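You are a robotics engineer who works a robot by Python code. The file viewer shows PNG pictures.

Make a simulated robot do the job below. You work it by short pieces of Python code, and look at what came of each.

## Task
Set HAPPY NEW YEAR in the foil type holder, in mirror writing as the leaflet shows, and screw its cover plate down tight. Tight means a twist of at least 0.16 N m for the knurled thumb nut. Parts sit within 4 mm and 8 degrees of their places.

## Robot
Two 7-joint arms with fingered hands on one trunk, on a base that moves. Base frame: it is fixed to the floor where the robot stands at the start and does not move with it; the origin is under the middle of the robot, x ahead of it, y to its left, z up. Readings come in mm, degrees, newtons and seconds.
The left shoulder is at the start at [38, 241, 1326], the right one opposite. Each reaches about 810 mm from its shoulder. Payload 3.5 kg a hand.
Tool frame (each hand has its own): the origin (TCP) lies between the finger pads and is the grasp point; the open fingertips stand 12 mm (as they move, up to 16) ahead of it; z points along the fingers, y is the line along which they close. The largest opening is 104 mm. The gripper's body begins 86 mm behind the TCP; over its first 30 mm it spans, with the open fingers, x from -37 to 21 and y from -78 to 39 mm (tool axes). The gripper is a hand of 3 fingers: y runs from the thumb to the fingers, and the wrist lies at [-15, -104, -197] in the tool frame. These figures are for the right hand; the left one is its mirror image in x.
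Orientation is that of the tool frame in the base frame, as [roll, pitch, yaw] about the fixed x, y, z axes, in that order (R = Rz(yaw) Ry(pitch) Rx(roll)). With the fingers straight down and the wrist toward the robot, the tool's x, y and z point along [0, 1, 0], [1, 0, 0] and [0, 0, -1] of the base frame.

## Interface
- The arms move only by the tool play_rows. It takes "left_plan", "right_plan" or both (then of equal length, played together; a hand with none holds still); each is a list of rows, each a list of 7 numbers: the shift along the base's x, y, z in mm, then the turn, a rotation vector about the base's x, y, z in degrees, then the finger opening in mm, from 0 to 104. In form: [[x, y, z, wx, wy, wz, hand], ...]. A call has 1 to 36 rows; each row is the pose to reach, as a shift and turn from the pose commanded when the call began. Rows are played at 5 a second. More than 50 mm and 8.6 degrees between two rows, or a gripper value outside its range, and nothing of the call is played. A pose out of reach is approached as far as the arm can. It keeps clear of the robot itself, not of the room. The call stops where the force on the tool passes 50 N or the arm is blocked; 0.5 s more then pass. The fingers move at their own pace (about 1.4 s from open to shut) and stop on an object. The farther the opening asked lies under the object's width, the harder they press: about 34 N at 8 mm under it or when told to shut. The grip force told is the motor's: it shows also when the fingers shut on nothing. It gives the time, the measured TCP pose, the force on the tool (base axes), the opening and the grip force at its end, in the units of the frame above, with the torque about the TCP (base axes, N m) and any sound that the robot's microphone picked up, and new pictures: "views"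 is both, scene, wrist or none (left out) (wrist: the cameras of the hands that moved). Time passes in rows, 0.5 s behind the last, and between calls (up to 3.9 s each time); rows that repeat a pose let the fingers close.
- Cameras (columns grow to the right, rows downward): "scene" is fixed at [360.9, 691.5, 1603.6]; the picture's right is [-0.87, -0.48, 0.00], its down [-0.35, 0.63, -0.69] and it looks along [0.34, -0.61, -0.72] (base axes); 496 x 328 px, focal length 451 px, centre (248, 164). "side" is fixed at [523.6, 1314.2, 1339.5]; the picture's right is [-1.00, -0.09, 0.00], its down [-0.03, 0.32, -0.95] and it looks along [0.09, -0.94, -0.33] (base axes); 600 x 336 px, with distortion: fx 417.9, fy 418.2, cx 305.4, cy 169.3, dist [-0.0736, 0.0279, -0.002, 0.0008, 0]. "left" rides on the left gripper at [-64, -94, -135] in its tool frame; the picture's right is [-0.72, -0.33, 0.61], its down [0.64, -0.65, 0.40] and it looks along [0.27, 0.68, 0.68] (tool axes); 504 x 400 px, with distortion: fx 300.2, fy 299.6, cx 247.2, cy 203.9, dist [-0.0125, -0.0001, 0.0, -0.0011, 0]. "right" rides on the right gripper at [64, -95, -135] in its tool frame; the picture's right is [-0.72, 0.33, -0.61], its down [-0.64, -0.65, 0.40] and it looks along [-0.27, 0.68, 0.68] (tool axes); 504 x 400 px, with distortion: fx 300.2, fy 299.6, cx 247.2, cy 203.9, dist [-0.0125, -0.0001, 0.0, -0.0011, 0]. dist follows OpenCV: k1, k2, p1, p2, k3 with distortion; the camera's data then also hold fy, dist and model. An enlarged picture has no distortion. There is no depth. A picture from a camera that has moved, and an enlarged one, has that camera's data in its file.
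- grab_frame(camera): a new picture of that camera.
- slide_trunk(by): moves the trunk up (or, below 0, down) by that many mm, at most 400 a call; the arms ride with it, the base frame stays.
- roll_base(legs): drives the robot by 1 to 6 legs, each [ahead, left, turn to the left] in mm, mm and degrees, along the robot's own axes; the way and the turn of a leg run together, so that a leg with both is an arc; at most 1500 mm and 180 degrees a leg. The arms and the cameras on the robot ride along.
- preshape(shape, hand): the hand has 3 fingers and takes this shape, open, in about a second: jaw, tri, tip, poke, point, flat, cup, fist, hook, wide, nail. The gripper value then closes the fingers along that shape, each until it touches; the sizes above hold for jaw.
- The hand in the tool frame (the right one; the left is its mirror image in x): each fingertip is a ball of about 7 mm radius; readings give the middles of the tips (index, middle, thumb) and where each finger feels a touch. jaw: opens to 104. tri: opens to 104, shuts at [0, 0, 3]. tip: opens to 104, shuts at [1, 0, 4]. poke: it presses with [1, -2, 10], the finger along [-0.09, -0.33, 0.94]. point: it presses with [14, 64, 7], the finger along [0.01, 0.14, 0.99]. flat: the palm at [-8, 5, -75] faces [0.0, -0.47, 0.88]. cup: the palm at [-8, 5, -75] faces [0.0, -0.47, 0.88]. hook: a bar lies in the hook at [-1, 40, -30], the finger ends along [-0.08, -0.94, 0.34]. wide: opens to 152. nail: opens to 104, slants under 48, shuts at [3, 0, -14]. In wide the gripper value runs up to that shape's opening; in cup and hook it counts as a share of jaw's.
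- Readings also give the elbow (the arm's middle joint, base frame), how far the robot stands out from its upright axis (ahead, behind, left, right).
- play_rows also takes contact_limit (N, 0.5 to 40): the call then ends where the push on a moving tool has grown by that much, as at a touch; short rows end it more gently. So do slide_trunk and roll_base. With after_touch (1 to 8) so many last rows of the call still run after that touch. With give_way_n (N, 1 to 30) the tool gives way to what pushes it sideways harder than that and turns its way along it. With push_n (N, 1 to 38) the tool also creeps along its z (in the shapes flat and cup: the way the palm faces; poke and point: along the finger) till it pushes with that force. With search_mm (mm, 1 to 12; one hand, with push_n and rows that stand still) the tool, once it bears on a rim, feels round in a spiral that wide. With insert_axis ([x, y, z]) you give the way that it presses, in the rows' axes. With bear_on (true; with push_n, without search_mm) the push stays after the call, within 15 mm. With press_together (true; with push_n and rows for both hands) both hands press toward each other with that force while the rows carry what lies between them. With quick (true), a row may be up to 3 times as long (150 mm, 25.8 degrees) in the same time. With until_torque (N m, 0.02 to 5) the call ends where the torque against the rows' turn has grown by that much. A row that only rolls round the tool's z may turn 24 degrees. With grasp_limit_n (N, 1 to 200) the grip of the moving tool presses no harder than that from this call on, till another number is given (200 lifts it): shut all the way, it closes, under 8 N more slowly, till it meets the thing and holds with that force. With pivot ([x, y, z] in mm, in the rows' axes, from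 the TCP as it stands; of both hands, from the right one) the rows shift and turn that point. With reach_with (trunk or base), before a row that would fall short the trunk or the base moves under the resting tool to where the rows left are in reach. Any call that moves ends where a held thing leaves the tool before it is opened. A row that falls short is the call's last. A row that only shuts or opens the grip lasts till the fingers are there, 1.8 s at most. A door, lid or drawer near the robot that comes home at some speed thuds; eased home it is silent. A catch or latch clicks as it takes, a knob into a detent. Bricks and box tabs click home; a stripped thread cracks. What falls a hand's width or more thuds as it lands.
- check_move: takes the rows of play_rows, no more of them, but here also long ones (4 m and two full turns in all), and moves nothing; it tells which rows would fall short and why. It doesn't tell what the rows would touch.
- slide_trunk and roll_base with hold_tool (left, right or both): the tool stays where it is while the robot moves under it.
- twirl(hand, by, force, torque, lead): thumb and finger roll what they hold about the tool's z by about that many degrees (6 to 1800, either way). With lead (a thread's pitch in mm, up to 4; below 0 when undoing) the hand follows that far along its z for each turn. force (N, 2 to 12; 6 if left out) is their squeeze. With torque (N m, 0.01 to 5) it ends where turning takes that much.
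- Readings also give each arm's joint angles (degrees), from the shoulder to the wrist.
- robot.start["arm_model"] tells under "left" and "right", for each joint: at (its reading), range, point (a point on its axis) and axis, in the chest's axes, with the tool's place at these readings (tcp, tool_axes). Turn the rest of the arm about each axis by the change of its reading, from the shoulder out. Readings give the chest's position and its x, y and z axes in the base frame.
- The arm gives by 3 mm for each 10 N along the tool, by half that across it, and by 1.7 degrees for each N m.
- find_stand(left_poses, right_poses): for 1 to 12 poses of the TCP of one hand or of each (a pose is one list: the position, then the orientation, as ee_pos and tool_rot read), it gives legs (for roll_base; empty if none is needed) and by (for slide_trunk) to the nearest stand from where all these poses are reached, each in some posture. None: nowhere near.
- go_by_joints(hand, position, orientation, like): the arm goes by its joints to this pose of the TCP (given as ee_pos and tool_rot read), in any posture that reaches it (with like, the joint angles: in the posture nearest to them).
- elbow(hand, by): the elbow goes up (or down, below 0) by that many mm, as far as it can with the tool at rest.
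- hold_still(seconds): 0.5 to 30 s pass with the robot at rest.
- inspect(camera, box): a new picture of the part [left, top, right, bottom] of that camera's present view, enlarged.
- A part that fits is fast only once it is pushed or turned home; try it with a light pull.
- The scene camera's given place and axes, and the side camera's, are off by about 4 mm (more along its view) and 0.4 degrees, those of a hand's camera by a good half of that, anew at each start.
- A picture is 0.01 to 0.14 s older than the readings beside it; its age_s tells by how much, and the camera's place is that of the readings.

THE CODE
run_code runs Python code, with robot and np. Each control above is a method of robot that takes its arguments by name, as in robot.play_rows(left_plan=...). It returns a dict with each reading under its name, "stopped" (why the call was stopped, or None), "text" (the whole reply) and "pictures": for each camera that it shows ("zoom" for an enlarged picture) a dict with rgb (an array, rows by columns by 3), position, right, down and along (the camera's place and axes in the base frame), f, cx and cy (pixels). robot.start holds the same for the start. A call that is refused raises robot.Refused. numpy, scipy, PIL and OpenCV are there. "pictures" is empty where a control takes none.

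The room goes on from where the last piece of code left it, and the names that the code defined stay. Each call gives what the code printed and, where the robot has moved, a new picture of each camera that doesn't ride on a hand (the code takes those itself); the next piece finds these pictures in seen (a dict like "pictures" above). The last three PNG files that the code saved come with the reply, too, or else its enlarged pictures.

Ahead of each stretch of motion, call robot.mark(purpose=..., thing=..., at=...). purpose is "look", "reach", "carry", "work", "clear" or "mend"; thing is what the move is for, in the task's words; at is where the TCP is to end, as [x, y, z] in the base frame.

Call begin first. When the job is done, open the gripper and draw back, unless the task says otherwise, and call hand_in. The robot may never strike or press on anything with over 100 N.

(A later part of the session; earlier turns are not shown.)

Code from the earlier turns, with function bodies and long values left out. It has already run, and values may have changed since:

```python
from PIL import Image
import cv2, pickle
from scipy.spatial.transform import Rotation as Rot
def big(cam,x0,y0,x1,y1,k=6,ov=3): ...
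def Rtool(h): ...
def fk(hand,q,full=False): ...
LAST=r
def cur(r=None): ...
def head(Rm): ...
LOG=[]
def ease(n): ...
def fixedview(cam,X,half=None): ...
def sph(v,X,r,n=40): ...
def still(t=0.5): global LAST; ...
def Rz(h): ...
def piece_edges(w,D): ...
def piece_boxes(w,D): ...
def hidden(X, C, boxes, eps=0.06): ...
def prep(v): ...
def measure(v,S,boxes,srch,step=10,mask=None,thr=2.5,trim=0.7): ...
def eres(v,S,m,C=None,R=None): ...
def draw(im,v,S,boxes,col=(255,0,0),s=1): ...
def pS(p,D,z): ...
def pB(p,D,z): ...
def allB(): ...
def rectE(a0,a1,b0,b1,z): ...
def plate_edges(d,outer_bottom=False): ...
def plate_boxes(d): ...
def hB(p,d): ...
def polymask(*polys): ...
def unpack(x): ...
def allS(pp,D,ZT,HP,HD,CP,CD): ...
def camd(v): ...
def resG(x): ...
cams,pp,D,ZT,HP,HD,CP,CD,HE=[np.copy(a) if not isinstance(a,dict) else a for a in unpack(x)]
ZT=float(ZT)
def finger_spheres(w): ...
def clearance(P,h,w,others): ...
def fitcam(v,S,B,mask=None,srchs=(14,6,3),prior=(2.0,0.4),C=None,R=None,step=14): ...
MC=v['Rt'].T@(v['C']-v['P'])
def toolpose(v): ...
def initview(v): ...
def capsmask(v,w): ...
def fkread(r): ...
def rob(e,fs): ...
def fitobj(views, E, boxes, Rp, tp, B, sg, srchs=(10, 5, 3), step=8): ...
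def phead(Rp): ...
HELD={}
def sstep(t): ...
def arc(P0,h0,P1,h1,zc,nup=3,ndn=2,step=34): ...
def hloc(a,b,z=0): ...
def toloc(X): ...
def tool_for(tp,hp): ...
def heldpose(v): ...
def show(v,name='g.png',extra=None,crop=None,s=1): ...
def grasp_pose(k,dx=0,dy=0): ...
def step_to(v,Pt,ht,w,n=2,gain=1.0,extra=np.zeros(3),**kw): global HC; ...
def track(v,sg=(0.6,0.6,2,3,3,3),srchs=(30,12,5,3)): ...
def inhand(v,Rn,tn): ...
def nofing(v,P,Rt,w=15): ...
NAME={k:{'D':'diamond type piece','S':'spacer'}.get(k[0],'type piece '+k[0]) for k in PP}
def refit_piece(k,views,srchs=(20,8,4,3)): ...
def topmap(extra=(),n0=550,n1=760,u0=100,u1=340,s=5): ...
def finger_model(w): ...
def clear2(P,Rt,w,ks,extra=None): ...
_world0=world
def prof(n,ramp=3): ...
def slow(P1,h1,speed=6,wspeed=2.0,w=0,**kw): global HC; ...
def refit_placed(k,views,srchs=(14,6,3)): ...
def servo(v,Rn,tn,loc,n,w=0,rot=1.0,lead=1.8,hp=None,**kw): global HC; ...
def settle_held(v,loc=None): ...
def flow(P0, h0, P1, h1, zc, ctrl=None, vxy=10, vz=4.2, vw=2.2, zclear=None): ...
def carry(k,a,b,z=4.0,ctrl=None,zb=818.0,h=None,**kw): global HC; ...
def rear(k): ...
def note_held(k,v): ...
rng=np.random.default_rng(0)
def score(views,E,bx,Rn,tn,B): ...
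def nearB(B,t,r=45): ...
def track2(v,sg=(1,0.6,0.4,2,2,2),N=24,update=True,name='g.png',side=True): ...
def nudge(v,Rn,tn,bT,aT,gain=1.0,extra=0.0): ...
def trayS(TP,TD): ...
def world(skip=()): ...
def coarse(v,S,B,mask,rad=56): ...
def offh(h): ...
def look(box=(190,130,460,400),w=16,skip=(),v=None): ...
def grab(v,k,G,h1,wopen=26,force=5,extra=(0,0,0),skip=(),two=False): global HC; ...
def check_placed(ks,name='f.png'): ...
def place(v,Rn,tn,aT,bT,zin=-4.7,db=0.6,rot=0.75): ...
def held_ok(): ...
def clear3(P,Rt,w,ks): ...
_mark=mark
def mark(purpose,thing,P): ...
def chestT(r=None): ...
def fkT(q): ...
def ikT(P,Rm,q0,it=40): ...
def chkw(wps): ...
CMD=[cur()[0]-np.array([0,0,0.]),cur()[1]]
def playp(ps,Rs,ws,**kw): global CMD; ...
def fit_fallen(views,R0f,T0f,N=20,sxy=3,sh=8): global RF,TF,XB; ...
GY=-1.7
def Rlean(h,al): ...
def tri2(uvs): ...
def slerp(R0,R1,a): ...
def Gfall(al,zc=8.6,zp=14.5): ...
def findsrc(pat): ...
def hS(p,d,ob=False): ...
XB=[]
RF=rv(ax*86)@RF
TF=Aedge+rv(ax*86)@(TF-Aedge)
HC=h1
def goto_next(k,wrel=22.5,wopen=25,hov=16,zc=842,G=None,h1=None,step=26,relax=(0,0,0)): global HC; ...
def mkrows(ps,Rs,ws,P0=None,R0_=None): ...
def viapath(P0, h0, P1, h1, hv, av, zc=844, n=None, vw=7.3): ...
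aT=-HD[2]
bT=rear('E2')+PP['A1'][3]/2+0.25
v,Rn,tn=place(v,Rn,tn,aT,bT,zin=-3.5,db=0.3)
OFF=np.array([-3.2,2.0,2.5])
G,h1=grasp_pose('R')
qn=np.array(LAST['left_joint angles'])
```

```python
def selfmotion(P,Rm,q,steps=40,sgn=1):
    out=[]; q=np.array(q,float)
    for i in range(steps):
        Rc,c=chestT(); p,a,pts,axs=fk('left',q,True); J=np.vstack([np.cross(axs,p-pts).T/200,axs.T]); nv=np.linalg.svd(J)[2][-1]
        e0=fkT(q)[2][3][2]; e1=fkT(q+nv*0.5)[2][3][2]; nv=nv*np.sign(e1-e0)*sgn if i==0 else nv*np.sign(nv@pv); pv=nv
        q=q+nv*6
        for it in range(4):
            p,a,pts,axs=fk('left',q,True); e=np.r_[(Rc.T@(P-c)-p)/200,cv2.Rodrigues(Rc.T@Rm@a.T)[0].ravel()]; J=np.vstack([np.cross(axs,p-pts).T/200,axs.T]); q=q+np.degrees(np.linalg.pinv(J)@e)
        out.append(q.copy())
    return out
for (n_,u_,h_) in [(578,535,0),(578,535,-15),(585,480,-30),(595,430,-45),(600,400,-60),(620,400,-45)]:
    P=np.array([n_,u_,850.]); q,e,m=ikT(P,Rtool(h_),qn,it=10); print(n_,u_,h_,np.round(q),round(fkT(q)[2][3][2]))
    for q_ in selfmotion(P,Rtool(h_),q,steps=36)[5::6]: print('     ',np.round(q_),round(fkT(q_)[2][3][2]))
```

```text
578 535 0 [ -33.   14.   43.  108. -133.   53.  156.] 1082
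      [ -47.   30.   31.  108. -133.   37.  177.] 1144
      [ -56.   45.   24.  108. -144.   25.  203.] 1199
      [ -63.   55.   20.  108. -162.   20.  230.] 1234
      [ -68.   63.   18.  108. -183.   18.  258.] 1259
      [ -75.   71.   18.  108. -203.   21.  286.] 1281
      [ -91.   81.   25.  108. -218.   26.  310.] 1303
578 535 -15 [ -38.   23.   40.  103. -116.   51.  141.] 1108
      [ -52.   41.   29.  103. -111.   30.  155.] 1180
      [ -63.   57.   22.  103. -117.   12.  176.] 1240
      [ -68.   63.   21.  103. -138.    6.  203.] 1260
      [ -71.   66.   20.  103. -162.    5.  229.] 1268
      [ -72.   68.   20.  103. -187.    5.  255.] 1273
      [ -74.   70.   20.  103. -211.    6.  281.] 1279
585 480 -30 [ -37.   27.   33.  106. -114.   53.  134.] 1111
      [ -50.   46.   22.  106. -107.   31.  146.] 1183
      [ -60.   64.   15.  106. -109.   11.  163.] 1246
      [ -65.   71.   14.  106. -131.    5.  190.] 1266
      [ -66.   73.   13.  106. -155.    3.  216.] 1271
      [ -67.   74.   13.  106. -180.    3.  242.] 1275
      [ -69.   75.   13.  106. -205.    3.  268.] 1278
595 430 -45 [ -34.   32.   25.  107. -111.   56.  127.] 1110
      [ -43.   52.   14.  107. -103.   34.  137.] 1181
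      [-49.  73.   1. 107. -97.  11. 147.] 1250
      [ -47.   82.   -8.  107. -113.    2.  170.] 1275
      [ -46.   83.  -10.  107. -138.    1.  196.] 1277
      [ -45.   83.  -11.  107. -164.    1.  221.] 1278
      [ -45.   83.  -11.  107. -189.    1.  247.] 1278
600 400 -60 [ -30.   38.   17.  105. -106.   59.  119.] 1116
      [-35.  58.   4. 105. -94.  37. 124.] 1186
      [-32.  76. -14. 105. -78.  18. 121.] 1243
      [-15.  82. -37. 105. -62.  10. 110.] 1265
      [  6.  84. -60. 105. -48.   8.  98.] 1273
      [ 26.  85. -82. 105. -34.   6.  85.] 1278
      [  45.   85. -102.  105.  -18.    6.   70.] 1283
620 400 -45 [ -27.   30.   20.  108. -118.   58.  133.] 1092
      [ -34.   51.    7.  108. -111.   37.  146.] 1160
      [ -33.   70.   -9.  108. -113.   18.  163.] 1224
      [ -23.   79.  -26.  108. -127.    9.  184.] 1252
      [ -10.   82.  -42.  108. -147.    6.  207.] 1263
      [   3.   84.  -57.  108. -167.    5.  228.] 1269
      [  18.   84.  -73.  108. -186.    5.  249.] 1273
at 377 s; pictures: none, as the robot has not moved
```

```python
qa,e,m=ikT(np.r_[CMD[0][:2],850],Rtool(0.5),qn,it=10)
def jpath(qa,qb):
    o=[fkT(qa+(qb-qa)*a) for a in np.linspace(0,1,21)]; Ps=np.array([x[0] for x in o]); tl=[np.degrees(np.arccos(-x[1][2,2])) for x in o]
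    d=Ps[-1]-Ps[0]; s_=np.clip((Ps-Ps[0])@d/(d@d+1e-9),0,1); dev=np.linalg.norm(Ps-Ps[0]-s_[:,None]*d,axis=1)
    return dev.max(),max(tl),Ps[:,2].min(),Ps[:,0].max()
for (n_,u_,h_) in [(590,500,0),(600,440,-10),(610,400,0),(610,400,-20),(630,330,0),(630,330,-20),(630,330,-35),(655,240,-20),(655,240,0),(691,117,0.7)]:
    P=np.array([n_,u_,860.]); q,e,m=ikT(P,Rtool(h_),[-30,55,-15,110,-10,-40,70],it=30)
    c=[q]+selfmotion(P,Rtool(h_),q,steps=24)[3::4]
    for q_ in c[::2]:
        print((n_,u_,h_),np.round(q_),round(fkT(q_)[2][3][2]),np.round(jpath(qa,q_)))
```

```text
(590, 500, 0) [-61.  58.  17. 114.   9. -27.  62.] 1235 [144.  nan 850. 683.]
(590, 500, 0) [-72.  73.  16. 114. -14. -28.  99.] 1279 [120.  nan 850. 664.]
(590, 500, 0) [-99.  85.  34. 114. -28. -32. 124.] 1305 [109.  nan 850. 648.]
(590, 500, 0) [-134.   87.   66.  114.  -31.  -34.  129.] 1311 [163.  nan 850. 650.]
(600, 440, -10) [-54.  69.   4. 118.  -1. -29.  74.] 1244 [148.  nan 850. 695.]
(600, 440, -10) [-48.  85. -13. 118. -21. -33. 107.] 1284 [152.  nan 850. 691.]
(600, 440, -10) [-16.  88. -48. 118. -24. -34. 113.] 1292 [224.  nan 850. 710.]
(600, 440, -10) [ 18.  89. -82. 118. -25. -35. 115.] 1293 [304.  nan 850. 726.]
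(610, 400, 0) [-36.  65. -12. 123.  -2. -47.  78.] 1204 [190.  nan 850. 733.]
(610, 400, 0) [-14.  79. -42. 123.  -9. -48. 100.] 1245 [233.  nan 850. 734.]
(610, 400, 0) [ 18.  82. -77. 123. -12. -50. 109.] 1259 [305.  nan 850. 739.]
(610, 400, 0) [  50.   81. -112.  123.  -14.  -51.  115.] 1270 [376.  nan 850. 745.]
(610, 400, -20) [-37.  77. -16. 118.  -4. -28.  76.] 1250 [162.  nan 850. 708.]
(610, 400, -20) [-11.  84. -47. 118. -15. -30.  94.] 1271 [212.  nan 850. 716.]
(610, 400, -20) [ 22.  85. -82. 118. -19. -31. 101.] 1278 [286.  nan 850. 729.]
(610, 400, -20) [  55.   85. -116.  118.  -22.  -32.  106.] 1284 [353.  nan 850. 739.]
(630, 330, 0) [-18.  53. -23. 123.  -1. -60.  68.] 1138 [215.  nan 850. 767.]
(630, 330, 0) [  5.  67. -55. 123.  -3. -60.  90.] 1189 [254.  nan 850. 764.]
(630, 330, 0) [ 35.  71. -89. 123.  -4. -61. 104.] 1219 [320.  nan 850. 757.]
(630, 330, 0) [  65.   67. -124.  123.   -5.  -62.  117.] 1247 [391.  nan 850. 755.]
(630, 330, -20) [-15.  65. -29. 121.   7. -42.  58.] 1184 [203.  nan 850. 753.]
(630, 330, -20) [ 10.  74. -61. 121.  -2. -41.  79.] 1221 [245.  nan 850. 744.]
(630, 330, -20) [ 41.  76. -96. 121.  -7. -42.  92.] 1243 [309.  nan 850. 746.]
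(630, 330, -20) [  70.   72. -130.  121.  -13.  -44.  106.] 1265 [374.  nan 850. 747.]
(630, 330, -35) [ -8.  72. -38. 117.  16. -29.  46.] 1212 [202.  nan 850. 742.]
(630, 330, -35) [ 19.  77. -69. 117.   4. -27.  65.] 1239 [247.  nan 850. 735.]
(630, 330, -35) [  48.   77. -103.  117.   -6.  -27.   80.] 1257 [305.  nan 850. 738.]
(630, 330, -35) [  76.   74. -135.  117.  -17.  -29.   98.] 1277 [362.  nan 850. 742.]
(655, 240, -20) [  1.  48. -37. 118.   7. -57.  49.] 1110 [224.  nan 850. 791.]
(655, 240, -20) [ 25.  59. -69. 118.   5. -55.  72.] 1164 [253.  nan 850. 774.]
(655, 240, -20) [  53.   60. -103.  118.    2.  -54.   91.] 1208 [314.  nan 850. 760.]
(655, 240, -20) [  79.   51. -136.  118.   -2.  -54.  113.] 1256 [392.  nan 850. 752.]
(655, 240, 0) [ -3.  36. -32. 119.  -5. -72.  60.] 1072 [228.  nan 850. 794.]
(655, 240, 0) [ 19.  51. -62. 119.  -0. -73.  85.] 1129 [255.  nan 850. 795.]
(655, 240, 0) [ 47.  54. -96. 119.   3. -73. 104.] 1181 [315.  nan 850. 774.]
(655, 240, 0) [  73.   47. -129.  119.    7.  -71.  124.] 1235 [398.  nan 850. 761.]
(691, 117, 0.7) [ 12.  15. -40. 103. -13. -79.  58.] 1038 [212.  nan 850. 821.]
(691, 117, 0.7) [ 33.  29. -69. 103.   1. -82.  83.] 1091 [240.  nan 850. 828.]
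(691, 117, 0.7) [  57.   31. -100.  103.   14.  -79.  106.] 1163 [283.  nan 850. 796.]
(691, 117, 0.7) [  80.   21. -130.  103.   26.  -70.  130.] 1243 [387.  nan 850. 764.]
at 377 s; pictures: none, as the robot has not moved
```

```python
settle_held(v); Pc=CMD[0].copy(); P0=Pc+np.array([0.2,-0.2,-0.4]); Rc=CMD[1]; tilt=Rot.from_matrix(Rc@Rtool(HC).T).as_rotvec()
ps,hs,s=arc(P0+[0,0,4],HC,np.array([607,395,845.]),-62,845,nup=3,ndn=1,step=24)
Rs=[Rot.from_rotvec(tilt*(1-a)).as_matrix()@Rtool(h) for a,h in zip(s,hs)]; ws=[21 if a<0.05 else 26 for a in s]
ps=[P0+[0,0,4]]+ps; Rs=[Rc]+Rs; ws=[21]+ws
txt=robot.check_move(left_plan=mkrows(ps,Rs,ws,Pc,Rc))['text']; assert 'every row' in txt, txt
mark('clear','placed type piece',P0+[0,0,12]); r=playp([P0],[Rc],[21])
mark('reach',NAME['R'],G); r=playp(ps,Rs,ws); HC=-62
print(r['left_elbow'] if 'left_elbow' in r else [k for k in r if 'elbow' in k]); e0=fkT(r['left_joint angles'])[2][3][2]; print(e0)
```

```text
t 377.8 stop None P [575.6  535.24 813.  ] h 0.64 tilt [2.08 1.62] F [-0.52  0.38  0.4 ] w 20.0 gf 0.0
   q [-32.1, 11.7, 40.4, 102.1, -132.8, 44.9, 150.3]
t 380.9 stop None P [604.95 395.55 846.6 ] h -61.60 tilt [0.09 0.05] F [ 0.4   0.83 -0.1 ] w 23.4 gf 0.0
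   q [-26.2, 35.5, 17.5, 103.8, -107.6, 62.3, 116.5]
[420.3, 421.3, 1100.8]
1103.2363716012674
at 381 s; pictures: scene, side
```

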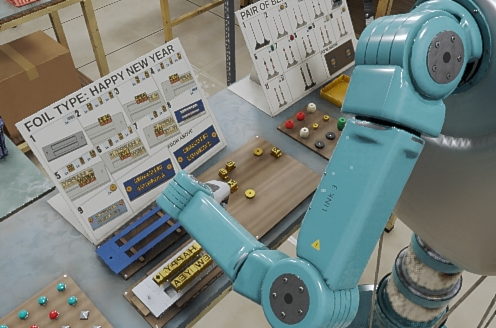

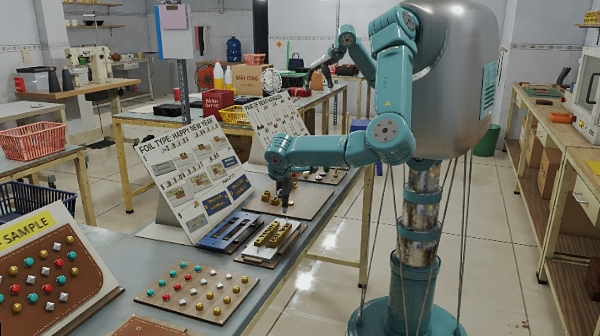

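```python
for q_ in selfmotion(CMD[0],CMD[1],LAST['left_joint angles'],steps=30)[11::3]: print(np.round(q_),round(fkT(q_)[2][3][2]))
r=robot.elbow(hand='left',by=150); LAST=r; LOG.append(r); print(r['text'][:300]); print(r['left_joint angles'],cur()[0],head(cur()[1]))
def restpath(P0,h0,P1,h1,fr=1.0,n=18,zc=None):
    s=prof(n,2); zc=P0[2] if zc is None else zc; i=np.arange(1,n+3); s=np.r_[s,1,1]; N=len(s)
    dn=1-np.sin(np.clip((N-i)/3.6,0,1)*np.pi/2)**1.6
    return [np.r_[P0[:2]+(P1-P0)[:2]*a,zc+(P1[2]-zc)*d_] for a,d_ in zip(s,dn)],[h0+(h1-h0)*min(1,a/fr) for a in s]
for fr in (1.0,0.75,0.55):
    ps,hs=restpath(CMD[0],HC,G+[0,0,17]-OFF,h1,fr)
    txt=robot.check_move(left_plan=mkrows(ps+[G-OFF],[Rtool(h) for h in hs+hs[-1:]],[26]*(len(ps)+1),CMD[0],CMD[1]))['text']; print(fr,txt.split('\n')[0][:260])
```

```text
[-26.  73. -16. 103. -80.  22. 120.] 1228
[-19.  77. -28. 103. -72.  17. 116.] 1244
[ -9.  80. -40. 103. -65.  14. 111.] 1254
[  1.  82. -52. 103. -59.  12. 106.] 1260
[ 11.  83. -64. 103. -52.  10. 101.] 1265
[ 22.  83. -76. 103. -45.   9.  95.] 1268
[ 32.  83. -87. 103. -38.   8.  88.] 1272
time: 382.8
left_ee_pos: [687.6, 223.0, 846.3]
left_tool_rot: [179.7, -0.2, 13.0]
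left_contact_force: [-0.3, 0.8, 0.1]
left_ft_torque: [-0.01, 0.01, 0.0]
left_grip_width: 23.6
left_grasp_force: 0.1
left_shape: tip
left_fingertips: [[-0.2, 19.4, 4.6], [8.9, -4.2, -47.0], [0.1, -20.5, 3.8]]
left_joint
[-16.1, 78.9, -32.3, 103.4, -67.8, 15.0, 112.3] [605.08 395.48 846.3 ] -61.801047204994376
1.0 every row is in reach
0.75 every row is in reach
0.55 every row is in reach
at 383 s; pictures: scene, side
```

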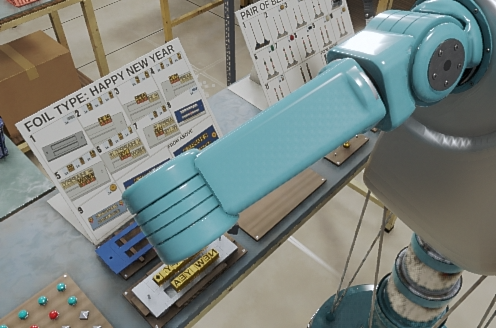

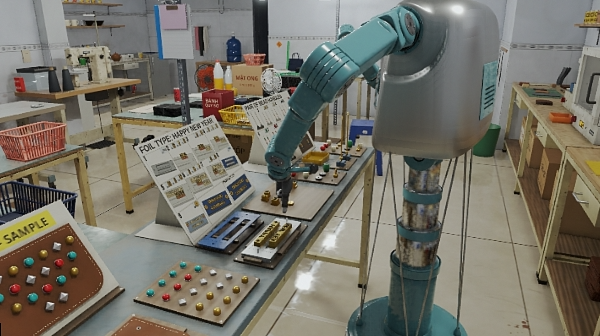

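```python
ps,hs=restpath(CMD[0],HC,G+[0,0,17]-OFF,h1,0.85,n=14)
txt=robot.check_move(left_plan=mkrows(ps+[G-OFF],[Rtool(h) for h in hs+hs[-1:]],[26]*(len(ps)+1),CMD[0],CMD[1]))['text']; assert 'every row' in txt, txt
r=playp(ps,[Rtool(h) for h in hs],[26]*len(ps)); HC=h1
v=look(w=26); refit_piece('R',[(v,capsmask(v,26),1)]); G,h1=grasp_pose('R'); show(v,crop=(G,500,450)); check_placed(['A1'])
print(G,h1)
```

```text
t 388.4 stop None P [688.94 116.2  824.3 ] h 0.80 tilt [ 0.  -0.1] F [ 0.67  0.6  -0.1 ] w 23.6 gf 0.1
   q [34.6, 28.0, -75.0, 95.6, 0.7, -76.1, 88.5]
look (6, -14) [ 0.22  0.78 -0.18  0.24  0.11 -0.05] 175 0.17 0.90 P [688.58 117.59 824.37] h 0.81 tilt [ 0.11 -0.49] P-CMD [-2.97  0.82  1.96] P-fk [-2.42  1.02  0.21]
R [ 0.02 -0.01  0.    0.03  0.   -0.23] [(110, 0.6)] [686.67 118.74   0.53  16.1 ]
placed A1 d [ 0.38 -0.38  0.01  0.11  0.02  0.45] [(38, 0.29), (26, 0.33)] local [-17.59  38.64  -7.67] h 0.45 edges 30.39 46.89
[688.37 118.75 807.91] 0.5302507647322798
at 388 s; pictures: scene, side, g.png, f.png
```

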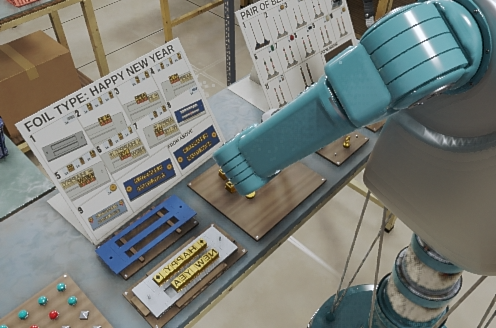

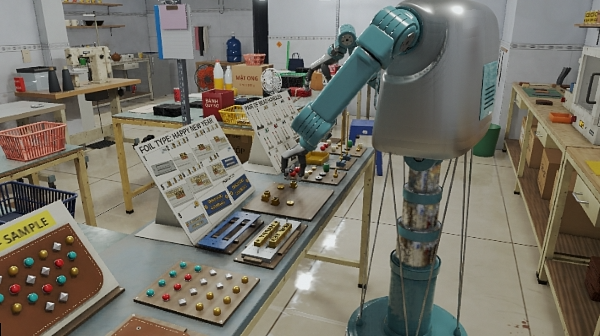

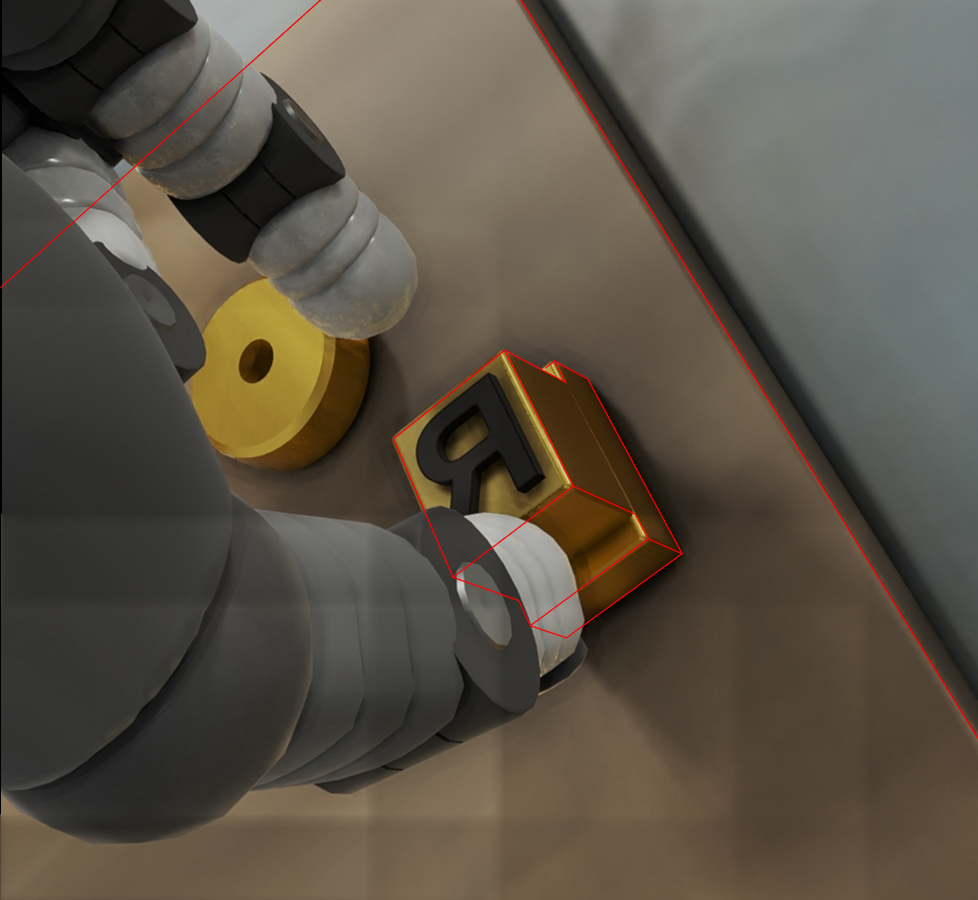

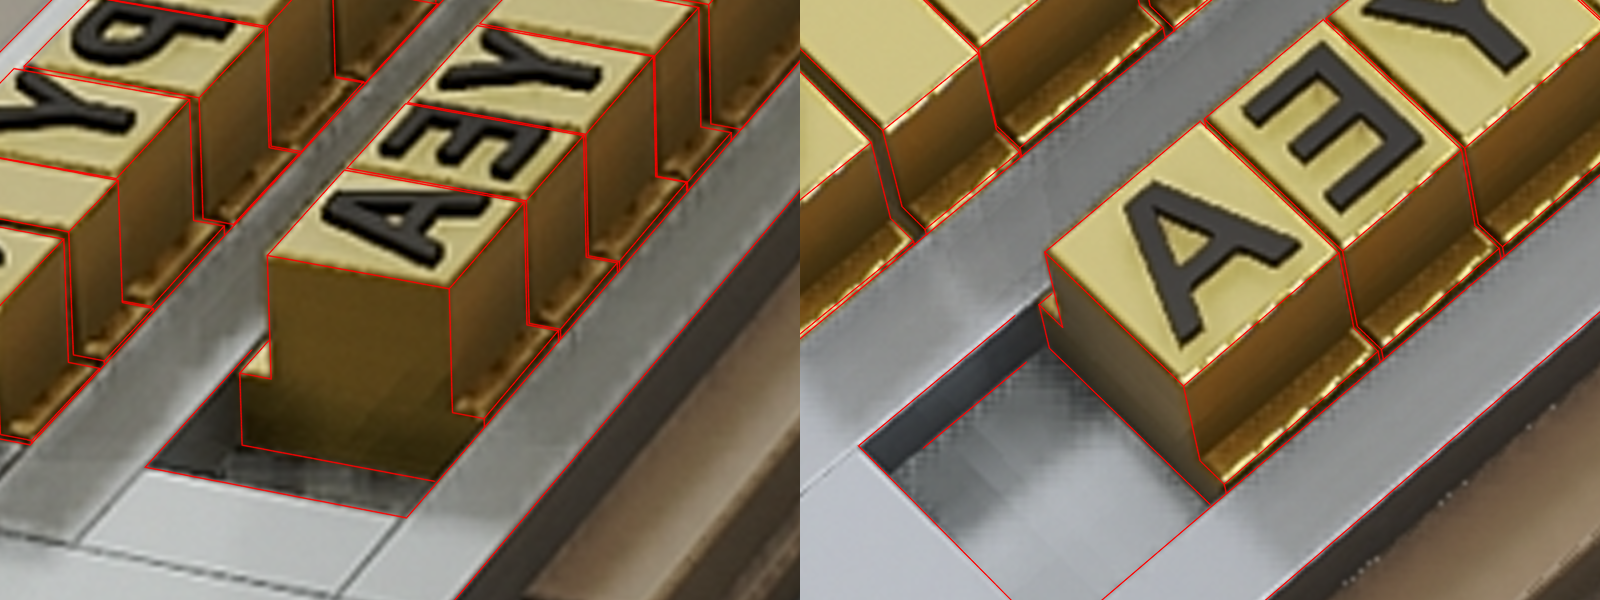

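```python
v=grab(v,'R',G,h1,wopen=26,extra=(0.4,0,0.4)); print(held_ok(),HELD['t'])
```

```text
t 390.8 stop None P [690.04 117.84 806.8 ] h 0.80 tilt [ 0.  -0.1] F [-0.47 -0.96 -0.9 ] w 13.2 gf 5.4
   q [33.5, 27.2, -75.2, 92.2, -0.7, -73.2, 89.2]
[[-0.8, 12.2, 4.4], [8.6, -3.8, -52.0], [0.5, -15.5, 3.3]] [[0.0, 7.4, 4.1], None, [-0.8, -10.1, 3.7]]
look (2, -18) [ 0.08 -0.07  0.07  0.04  0.01  0.02] 114 0.91 0.59 P [688.61 118.92 807.05] h 0.46 tilt [ 0.01 -0.29] P-CMD [-3.13  0.99  0.71] P-fk [-2.68  0.27 -0.1 ]
held R moved [-0.18 -0.24  0.  ] [(98, 0.68)] score 123 in tool [-0.32 -2.13 17.54] rot [0.25 0.01 0.18]
True [-0.32 -2.13 17.54]
at 391 s; pictures: scene, side, f.png
```

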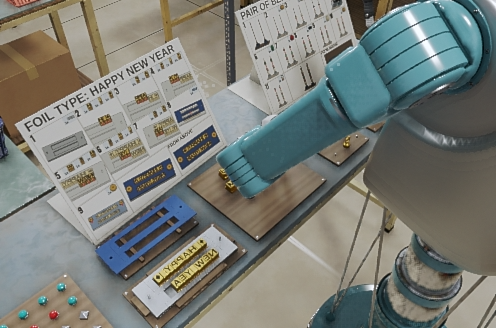

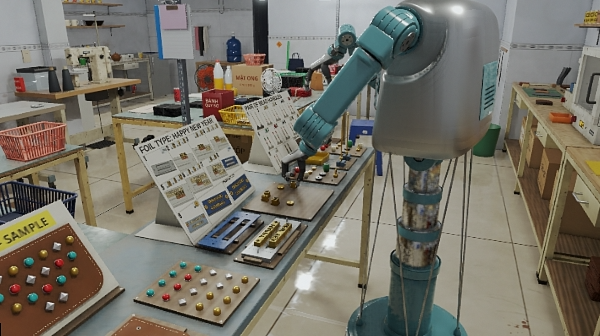

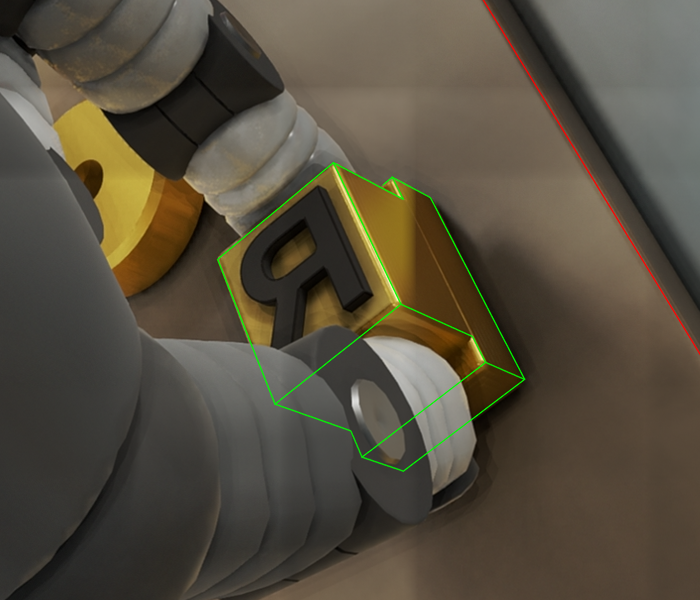

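```python
OFF=np.array([-2.8,1.8,2.8])
aT=-HD[2]; bT=(rear('A1')+HD[4])/2; print(bT)
P1=hloc(aT,bT+2,4.5+17.7)-OFF; t=np.linspace(0,1,27)[1:]; Cc=np.array([575,260.])
ps=[np.r_[(1-a)**2*CMD[0][:2]+2*a*(1-a)*Cc+a*a*P1[:2],833] for a in t]; Rs=[Rtool(HC) for a in t]
txt=robot.check_move(left_plan=mkrows(ps+[P1],Rs+Rs[-1:],[0]*(len(ps)+1),CMD[0],CMD[1]))['text']; print(txt[:300]); assert 'every row' in txt
r=carry('R',aT,bT+2,z=4.5,ctrl=Cc,vxy=11,vw=2.5)
v=look(); Rn,tn=track2(v)
```

```text
56.18041625235004
every row is in reach
left fingertips at the last pose, as now bent (base frame): [[712.0, 380.0, 817.0], [697.0, 393.0, 873.0], [685.0, 388.0, 818.0]]
t 393.2 stop stopped in row 10 (left hand): the held thing left the tool; the commanded pose is now the measured one P [681.51 127.13 832.5 ] h 0.80 tilt [ 0.  -0.1] F [ 0.28  0.49 -0.6 ] w 2.8 gf 0.0
   q [34.0, 30.9, -74.9, 100.4, 0.9, -77.9, 88.8]
28 [[-1.8, 8.1, 3.9], [8.8, -3.8, -47.3], [0.4, -9.7, 3.2]] None
look (10, -12) [ 0.15  0.04  0.17  0.16  0.07 -0.32] 126 0.10 1.00 P [680.64 128.88 833.94] h 0.81 tilt [ 0.07 -0.41] P-CMD [-3.36  1.14  1.26] P-fk [-2.32  0.8   0.25]
track [20. 19. 18. 17. 17.] [(36, 0.5), (26, 0.53)] in tool [ 0.92 -1.26 17.56] [ 1.51  1.99 -1.81] | local [  85.48 -368.43   15.24] h 2.28 tilt [ 1.5  -1.54]
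at 393 s; pictures: scene, side, g.png
```

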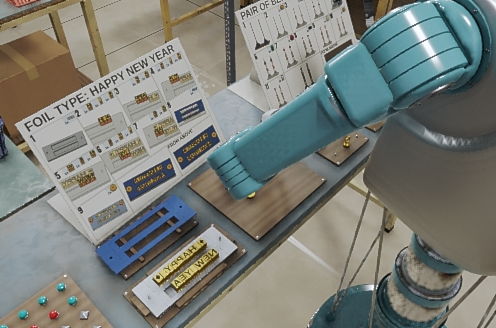

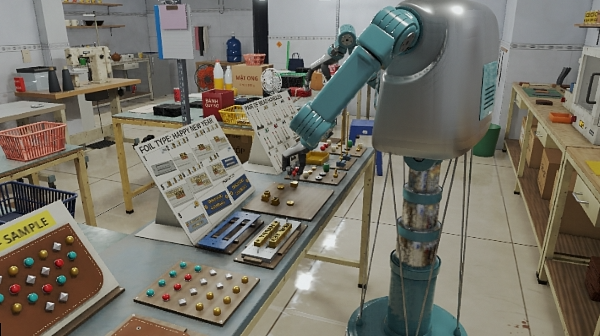

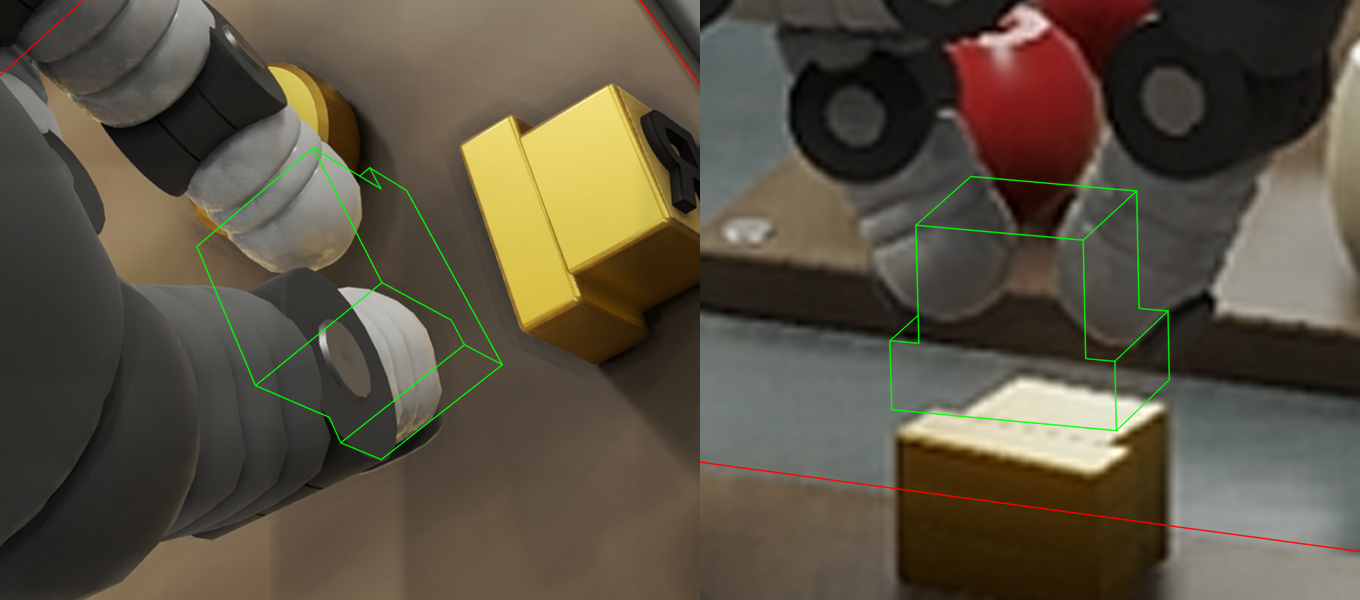

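```python
HELD.clear(); WF=16.1
def _world1(skip=()):
    S,B=_world0(skip)
    if XB and 'fallen' not in skip: S=np.vstack([S,piece_edges(WF,D)@RF.T+TF]); B=B+XB
    return S,B
def fit_fallen(views,R0f,T0f,N=20,sxy=3,sh=8):
    global RF,TF,XB
    S,B=world(['fallen']); E=piece_edges(WF,D); bx=piece_boxes(WF,D); res=[]
    for i in range(N):
        R1=Rz(rng.normal()*sh*(i>0))@R0f; c=np.array([0,0,9.]); t1=T0f+R0f@c+np.r_[rng.normal(size=2)*sxy*(i>0),0]-R1@c
        Rn,tn,d,st=fitobj(views,E,bx,R1,t1,nearB(B,t1),(2,2,.05,.1,.1,4),srchs=(14,7,3),step=9); res.append((score(views,E,bx,Rn,tn,nearB(B,t1)),Rn,tn))
    res.sort(key=lambda x:-x[0]); _,RF,TF=res[0]; XB=[(RF,TF,lo,hi) for lo,hi in bx]
    print(np.round([x[0] for x in res[:5]]),TF,'top dir',np.degrees(np.arctan2(RF[1,2],RF[0,2])))
R0f=Rz(-100)@np.array([[0,0,1.],[1,0,0],[0,1,0]]); T0f=np.array([686,112,ZT+8.05])
v=look(w=3); P,Rt=toolpose(v); sd=fixedview('side',T0f)
fit_fallen([(v,capsmask(v,3),1),(sd,nofing(sd,P,Rt),0.6)],R0f,T0f,N=50,sxy=4,sh=8)
show(v,'g.png'); show(sd,'f.png',crop=(TF,500,400),s=6); print(LOG[-1]['text'])
```

```text
look (10, -12) [ 0.09 -0.21  0.06  0.07  0.07 -0.32] 127 0.09 1.00 P [680.57 128.82 833.93] h 0.80 tilt [ 0.07 -0.32] P-CMD [-3.42  1.08  1.25] P-fk [-2.38  0.74  0.24]
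[186. 182.  88.  86.  86.] [686.96 119.48 797.53] top dir -98.29297538974122
time: 393.2
left_ee_pos: [691.0, -56.0, 832.5]
left_tool_rot: [180.0, 0.1, 75.6]
left_contact_force: [0.4, 0.4, -0.6]
left_ft_torque: [0.03, -0.01, -0.02]
left_grip_width: 2.8
left_grasp_force: 0.0
left_shape: tip
left_fingertips: [[-1.8, 8.1, 3.9], [8.8, -3.8, -47.3], [0.4, -9.7, 3.2]]
left_joint angles: [34.0, 30.9, -74.9, 100.4, 0.9, -77.9, 88.8]
left_elbow: [604.0, 256.0, 1093.7]
right_ee_pos: [622.1, -280.4, 1105.2]
right_tool_rot: [180.0, 0.1, 60.5]
right_contact_force: [0.8, 1.0, 0.6]
right_ft_torque: [0.0, 0.02, -0.01]
right_grip_width: 103.3
right_grasp_force: 0.0
right_shape: jaw
right_fingertips: [[5.7, 58.0, 2.7], [-10.6, 58.8, 3.7], [0.3, -58.8, 2.0]]
right_joint angles: [41.5, 7.9, -34.8, 117.8, 8.1, -114.3, 38.3]
right_elbow: [342.3, -326.7, 1102.7]
left joints allow a turn about the tool's z of: [80.0, -140.0]
trunk travel left (down, up): [-421.0, 333.0]
robot x, y, heading: [262.7, 26.3, -29.4]
stands out: [540.0, 240.0, 439.0, 333.0]
chest position: [278.6, 16.1, 1327.0]
chest axes: [[0.8697, -0.4909, -0.0516], [0.4915, 0.8709, 0.0002], [0.0448, -0.0255, 0.9987]]
stopped in row 10 (left hand): the held thing left the tool; the commanded pose is now the measured one
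at 393 s; pictures: g.png, f.png
```

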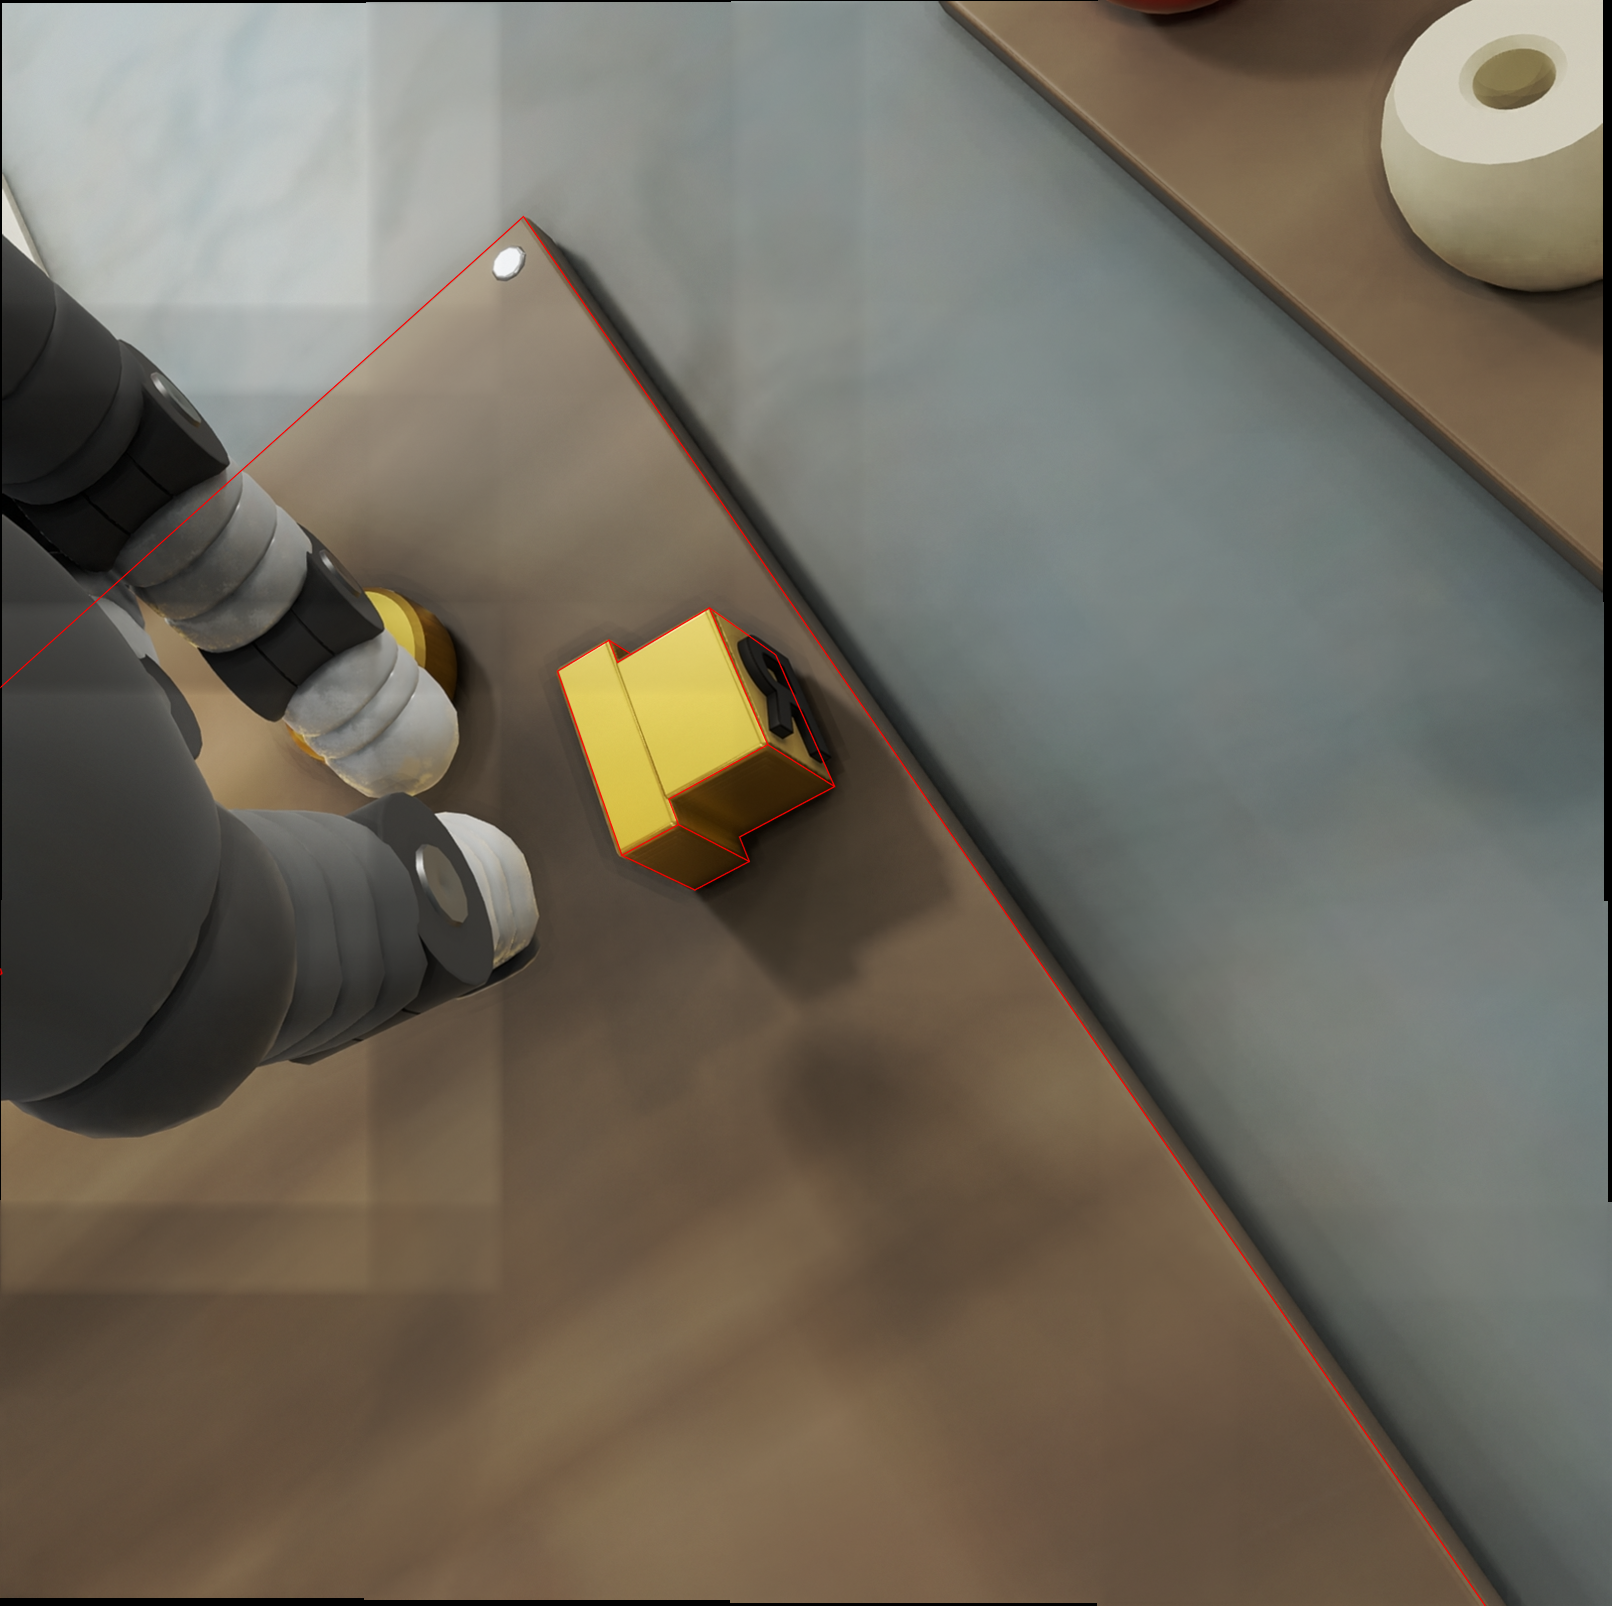

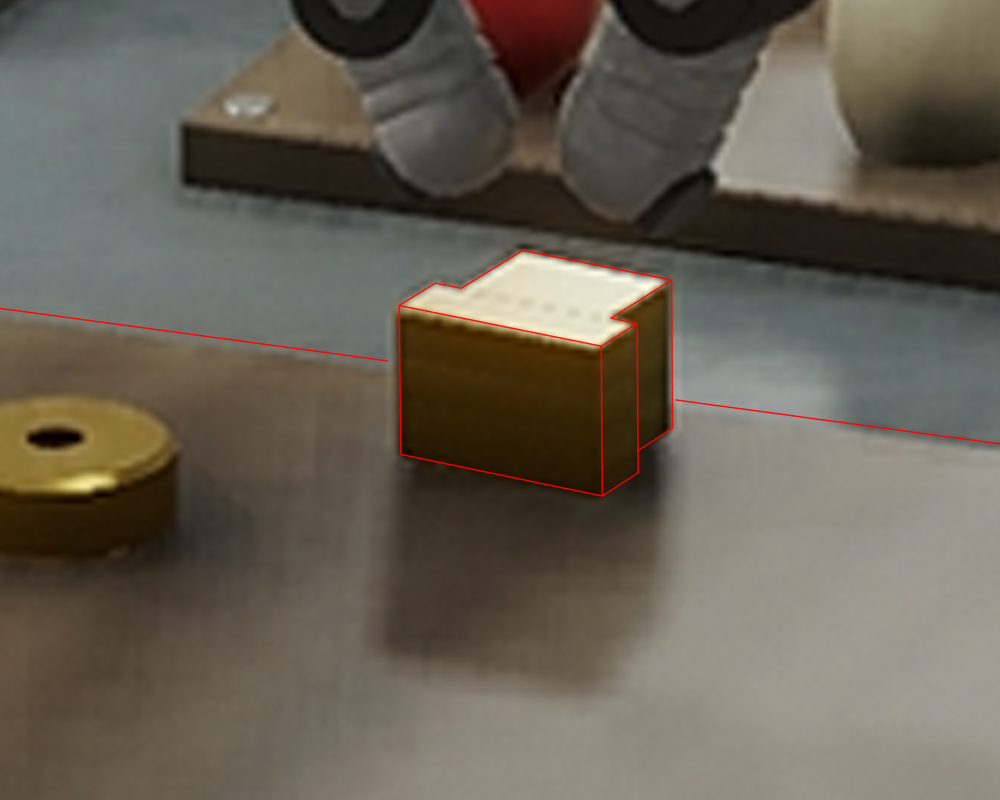

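```python
def Gfall2(al,zc=10.3,zp=14.0):
    d=RF[:,2].copy(); d[2]=0; d/=np.linalg.norm(d); h=np.degrees(np.arctan2(d[1],d[0]))+90; Rt=Rlean(h,al)
    c=TF+d*zp; c[2]=ZT+zc
    return c-Rt@np.array([-0.3,GY,3.5]),Rt,h
q=np.array(LAST['left_joint angles'])
for al in (0,-20,-35,-45):
    Gf,Rf_,hF=Gfall2(al); q,e,m=ikT(Gf,Rf_,q,it=15)
    txt=robot.check_move(left_plan=mkrows([Gf+[0,0,25],Gf],[Rf_]*2,[28]*2,CMD[0],CMD[1]))['text']
    print(al,Gf,hF,np.round(q),'wrist',np.round(fkT(q)[2][5]),'cam',np.round(Gf+Rf_@MC),txt.split('\n')[0][:150])
for al in (0,25,50):
    Gf,Rf_,hF=Gfall2(al); q,e,m=ikT(Gf+[0,25,5],Rf_,q,it=25); print(al,np.round(q),'wrist',np.round(fkT(q)[2][5]))
Image.fromarray(big('scene',270,60,380,180)['rgb']).save('f.png'); Image.fromarray(big('side',280,60,400,200)['rgb']).save('g.png')
```

```text
0 [686.67 105.67 803.31] -8.292975389741216 [ 34.  28. -77.  92.  -0. -67.  83.] wrist [ 585.  136. 1001.] cam [584.  55. 937.] every row is in reach
-20 [686.49 104.47 803.2 ] -8.292975389741216 [ 38.  16. -81.  82.  -3. -85.  75.] wrist [575.  67. 994.] cam [578.  12. 907.] every row is in reach
-35 [686.37 103.63 802.85] -8.292975389741216 [ 39.   5. -84.  68.  -6. -93.  69.] wrist [568.  19. 973.] cam [575. -12. 875.] every row is in reach
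-45 [686.3  103.14 802.49] -8.292975389741216 [ 39.  -3. -86.  54.  -9. -95.  65.] wrist [564.  -9. 953.] cam [573. -23. 851.] every row is in reach
0 [ 29.  31. -70.  96.  -1. -67.  79.] wrist [ 585.  161. 1006.]
25 [ 21.  40. -62.  95.   3. -35.  86.] wrist [598. 243. 980.]
50 [ 17.  41. -59.  80.  11.   2.  91.] wrist [607. 307. 922.]
at 393 s; pictures: scene, side, f.png, g.png
```

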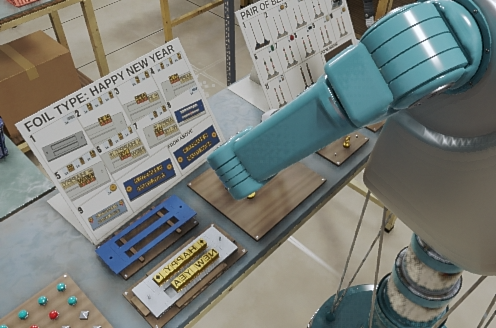

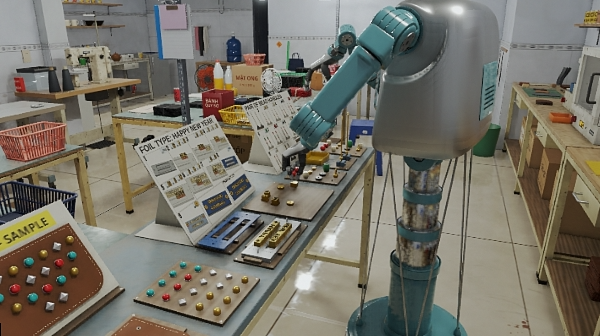

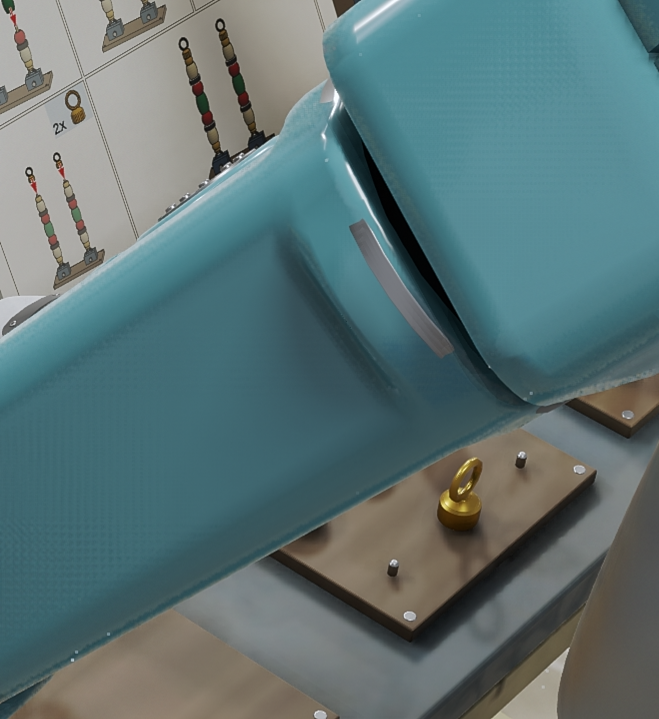

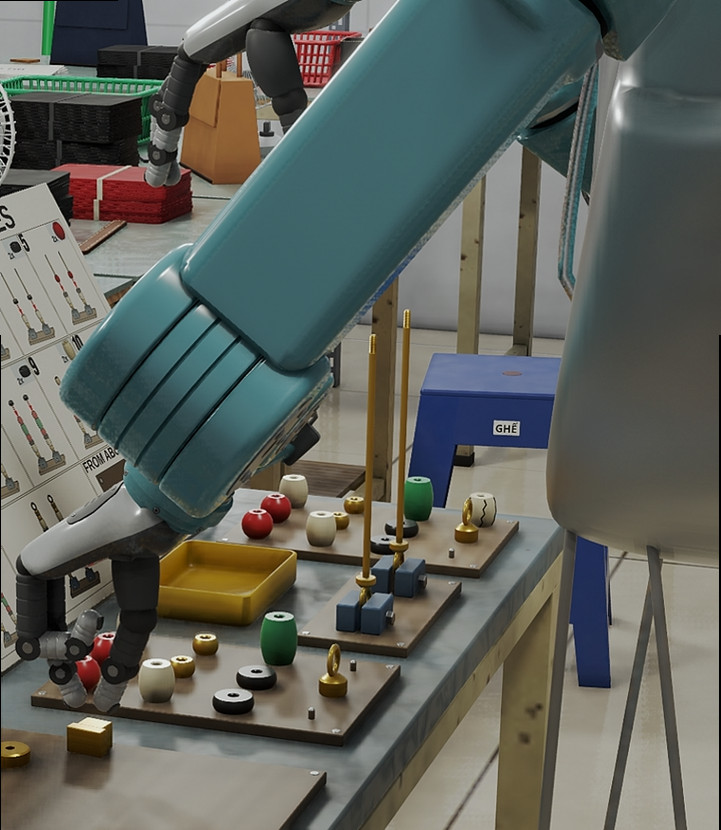

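```python
AL0=-32; Gf,Rf_,hF=Gfall2(AL0); OFF=np.array([-3.2,1.0,1.2]); print(Gf,clear3(Gf,Rf_,28,[]))
C0_,R0c=CMD[0].copy(),CMD[1].copy(); P1=Gf+[0,0,18]-OFF; t=prof(8,2)
ps=[C0_+(P1-C0_)*np.array([a,a,a**2.5]) for a in t]; Rs=[slerp(R0c,Rf_,a) for a in t]
txt=robot.check_move(left_plan=mkrows(ps+[Gf-OFF],Rs+Rs[-1:],[28]*9,C0_,R0c))['text']; assert 'every row' in txt, txt
_mark('mend','fallen letter R',Gf); r=playp(ps,Rs,[28]*8); HC=hF
v=look(w=28); show(v,crop=(Gf,600,500))
```

```text
[686.39 103.79 802.93] {'fallen': (3.7, 3)}
t 395.2 stop None P [688.63 101.3  821.7 ] h -8.11 tilt [ 4.42 30.04] F [-0.51 -0.03  0.  ] w 24.8 gf 0.0
   q [42.2, 8.7, -86.3, 75.0, -1.4, -95.2, 71.1]
look (8, -26) [-0.26  0.43 -0.87  0.    0.31 -0.03] 262 0.78 0.61 P [686.1  103.6  822.03] h -8.27 tilt [ 4.63 29.83] P-CMD [-3.49  0.8   2.3 ] P-fk [-1.83  2.44  1.36]
at 395 s; pictures: scene, side, g.png
```

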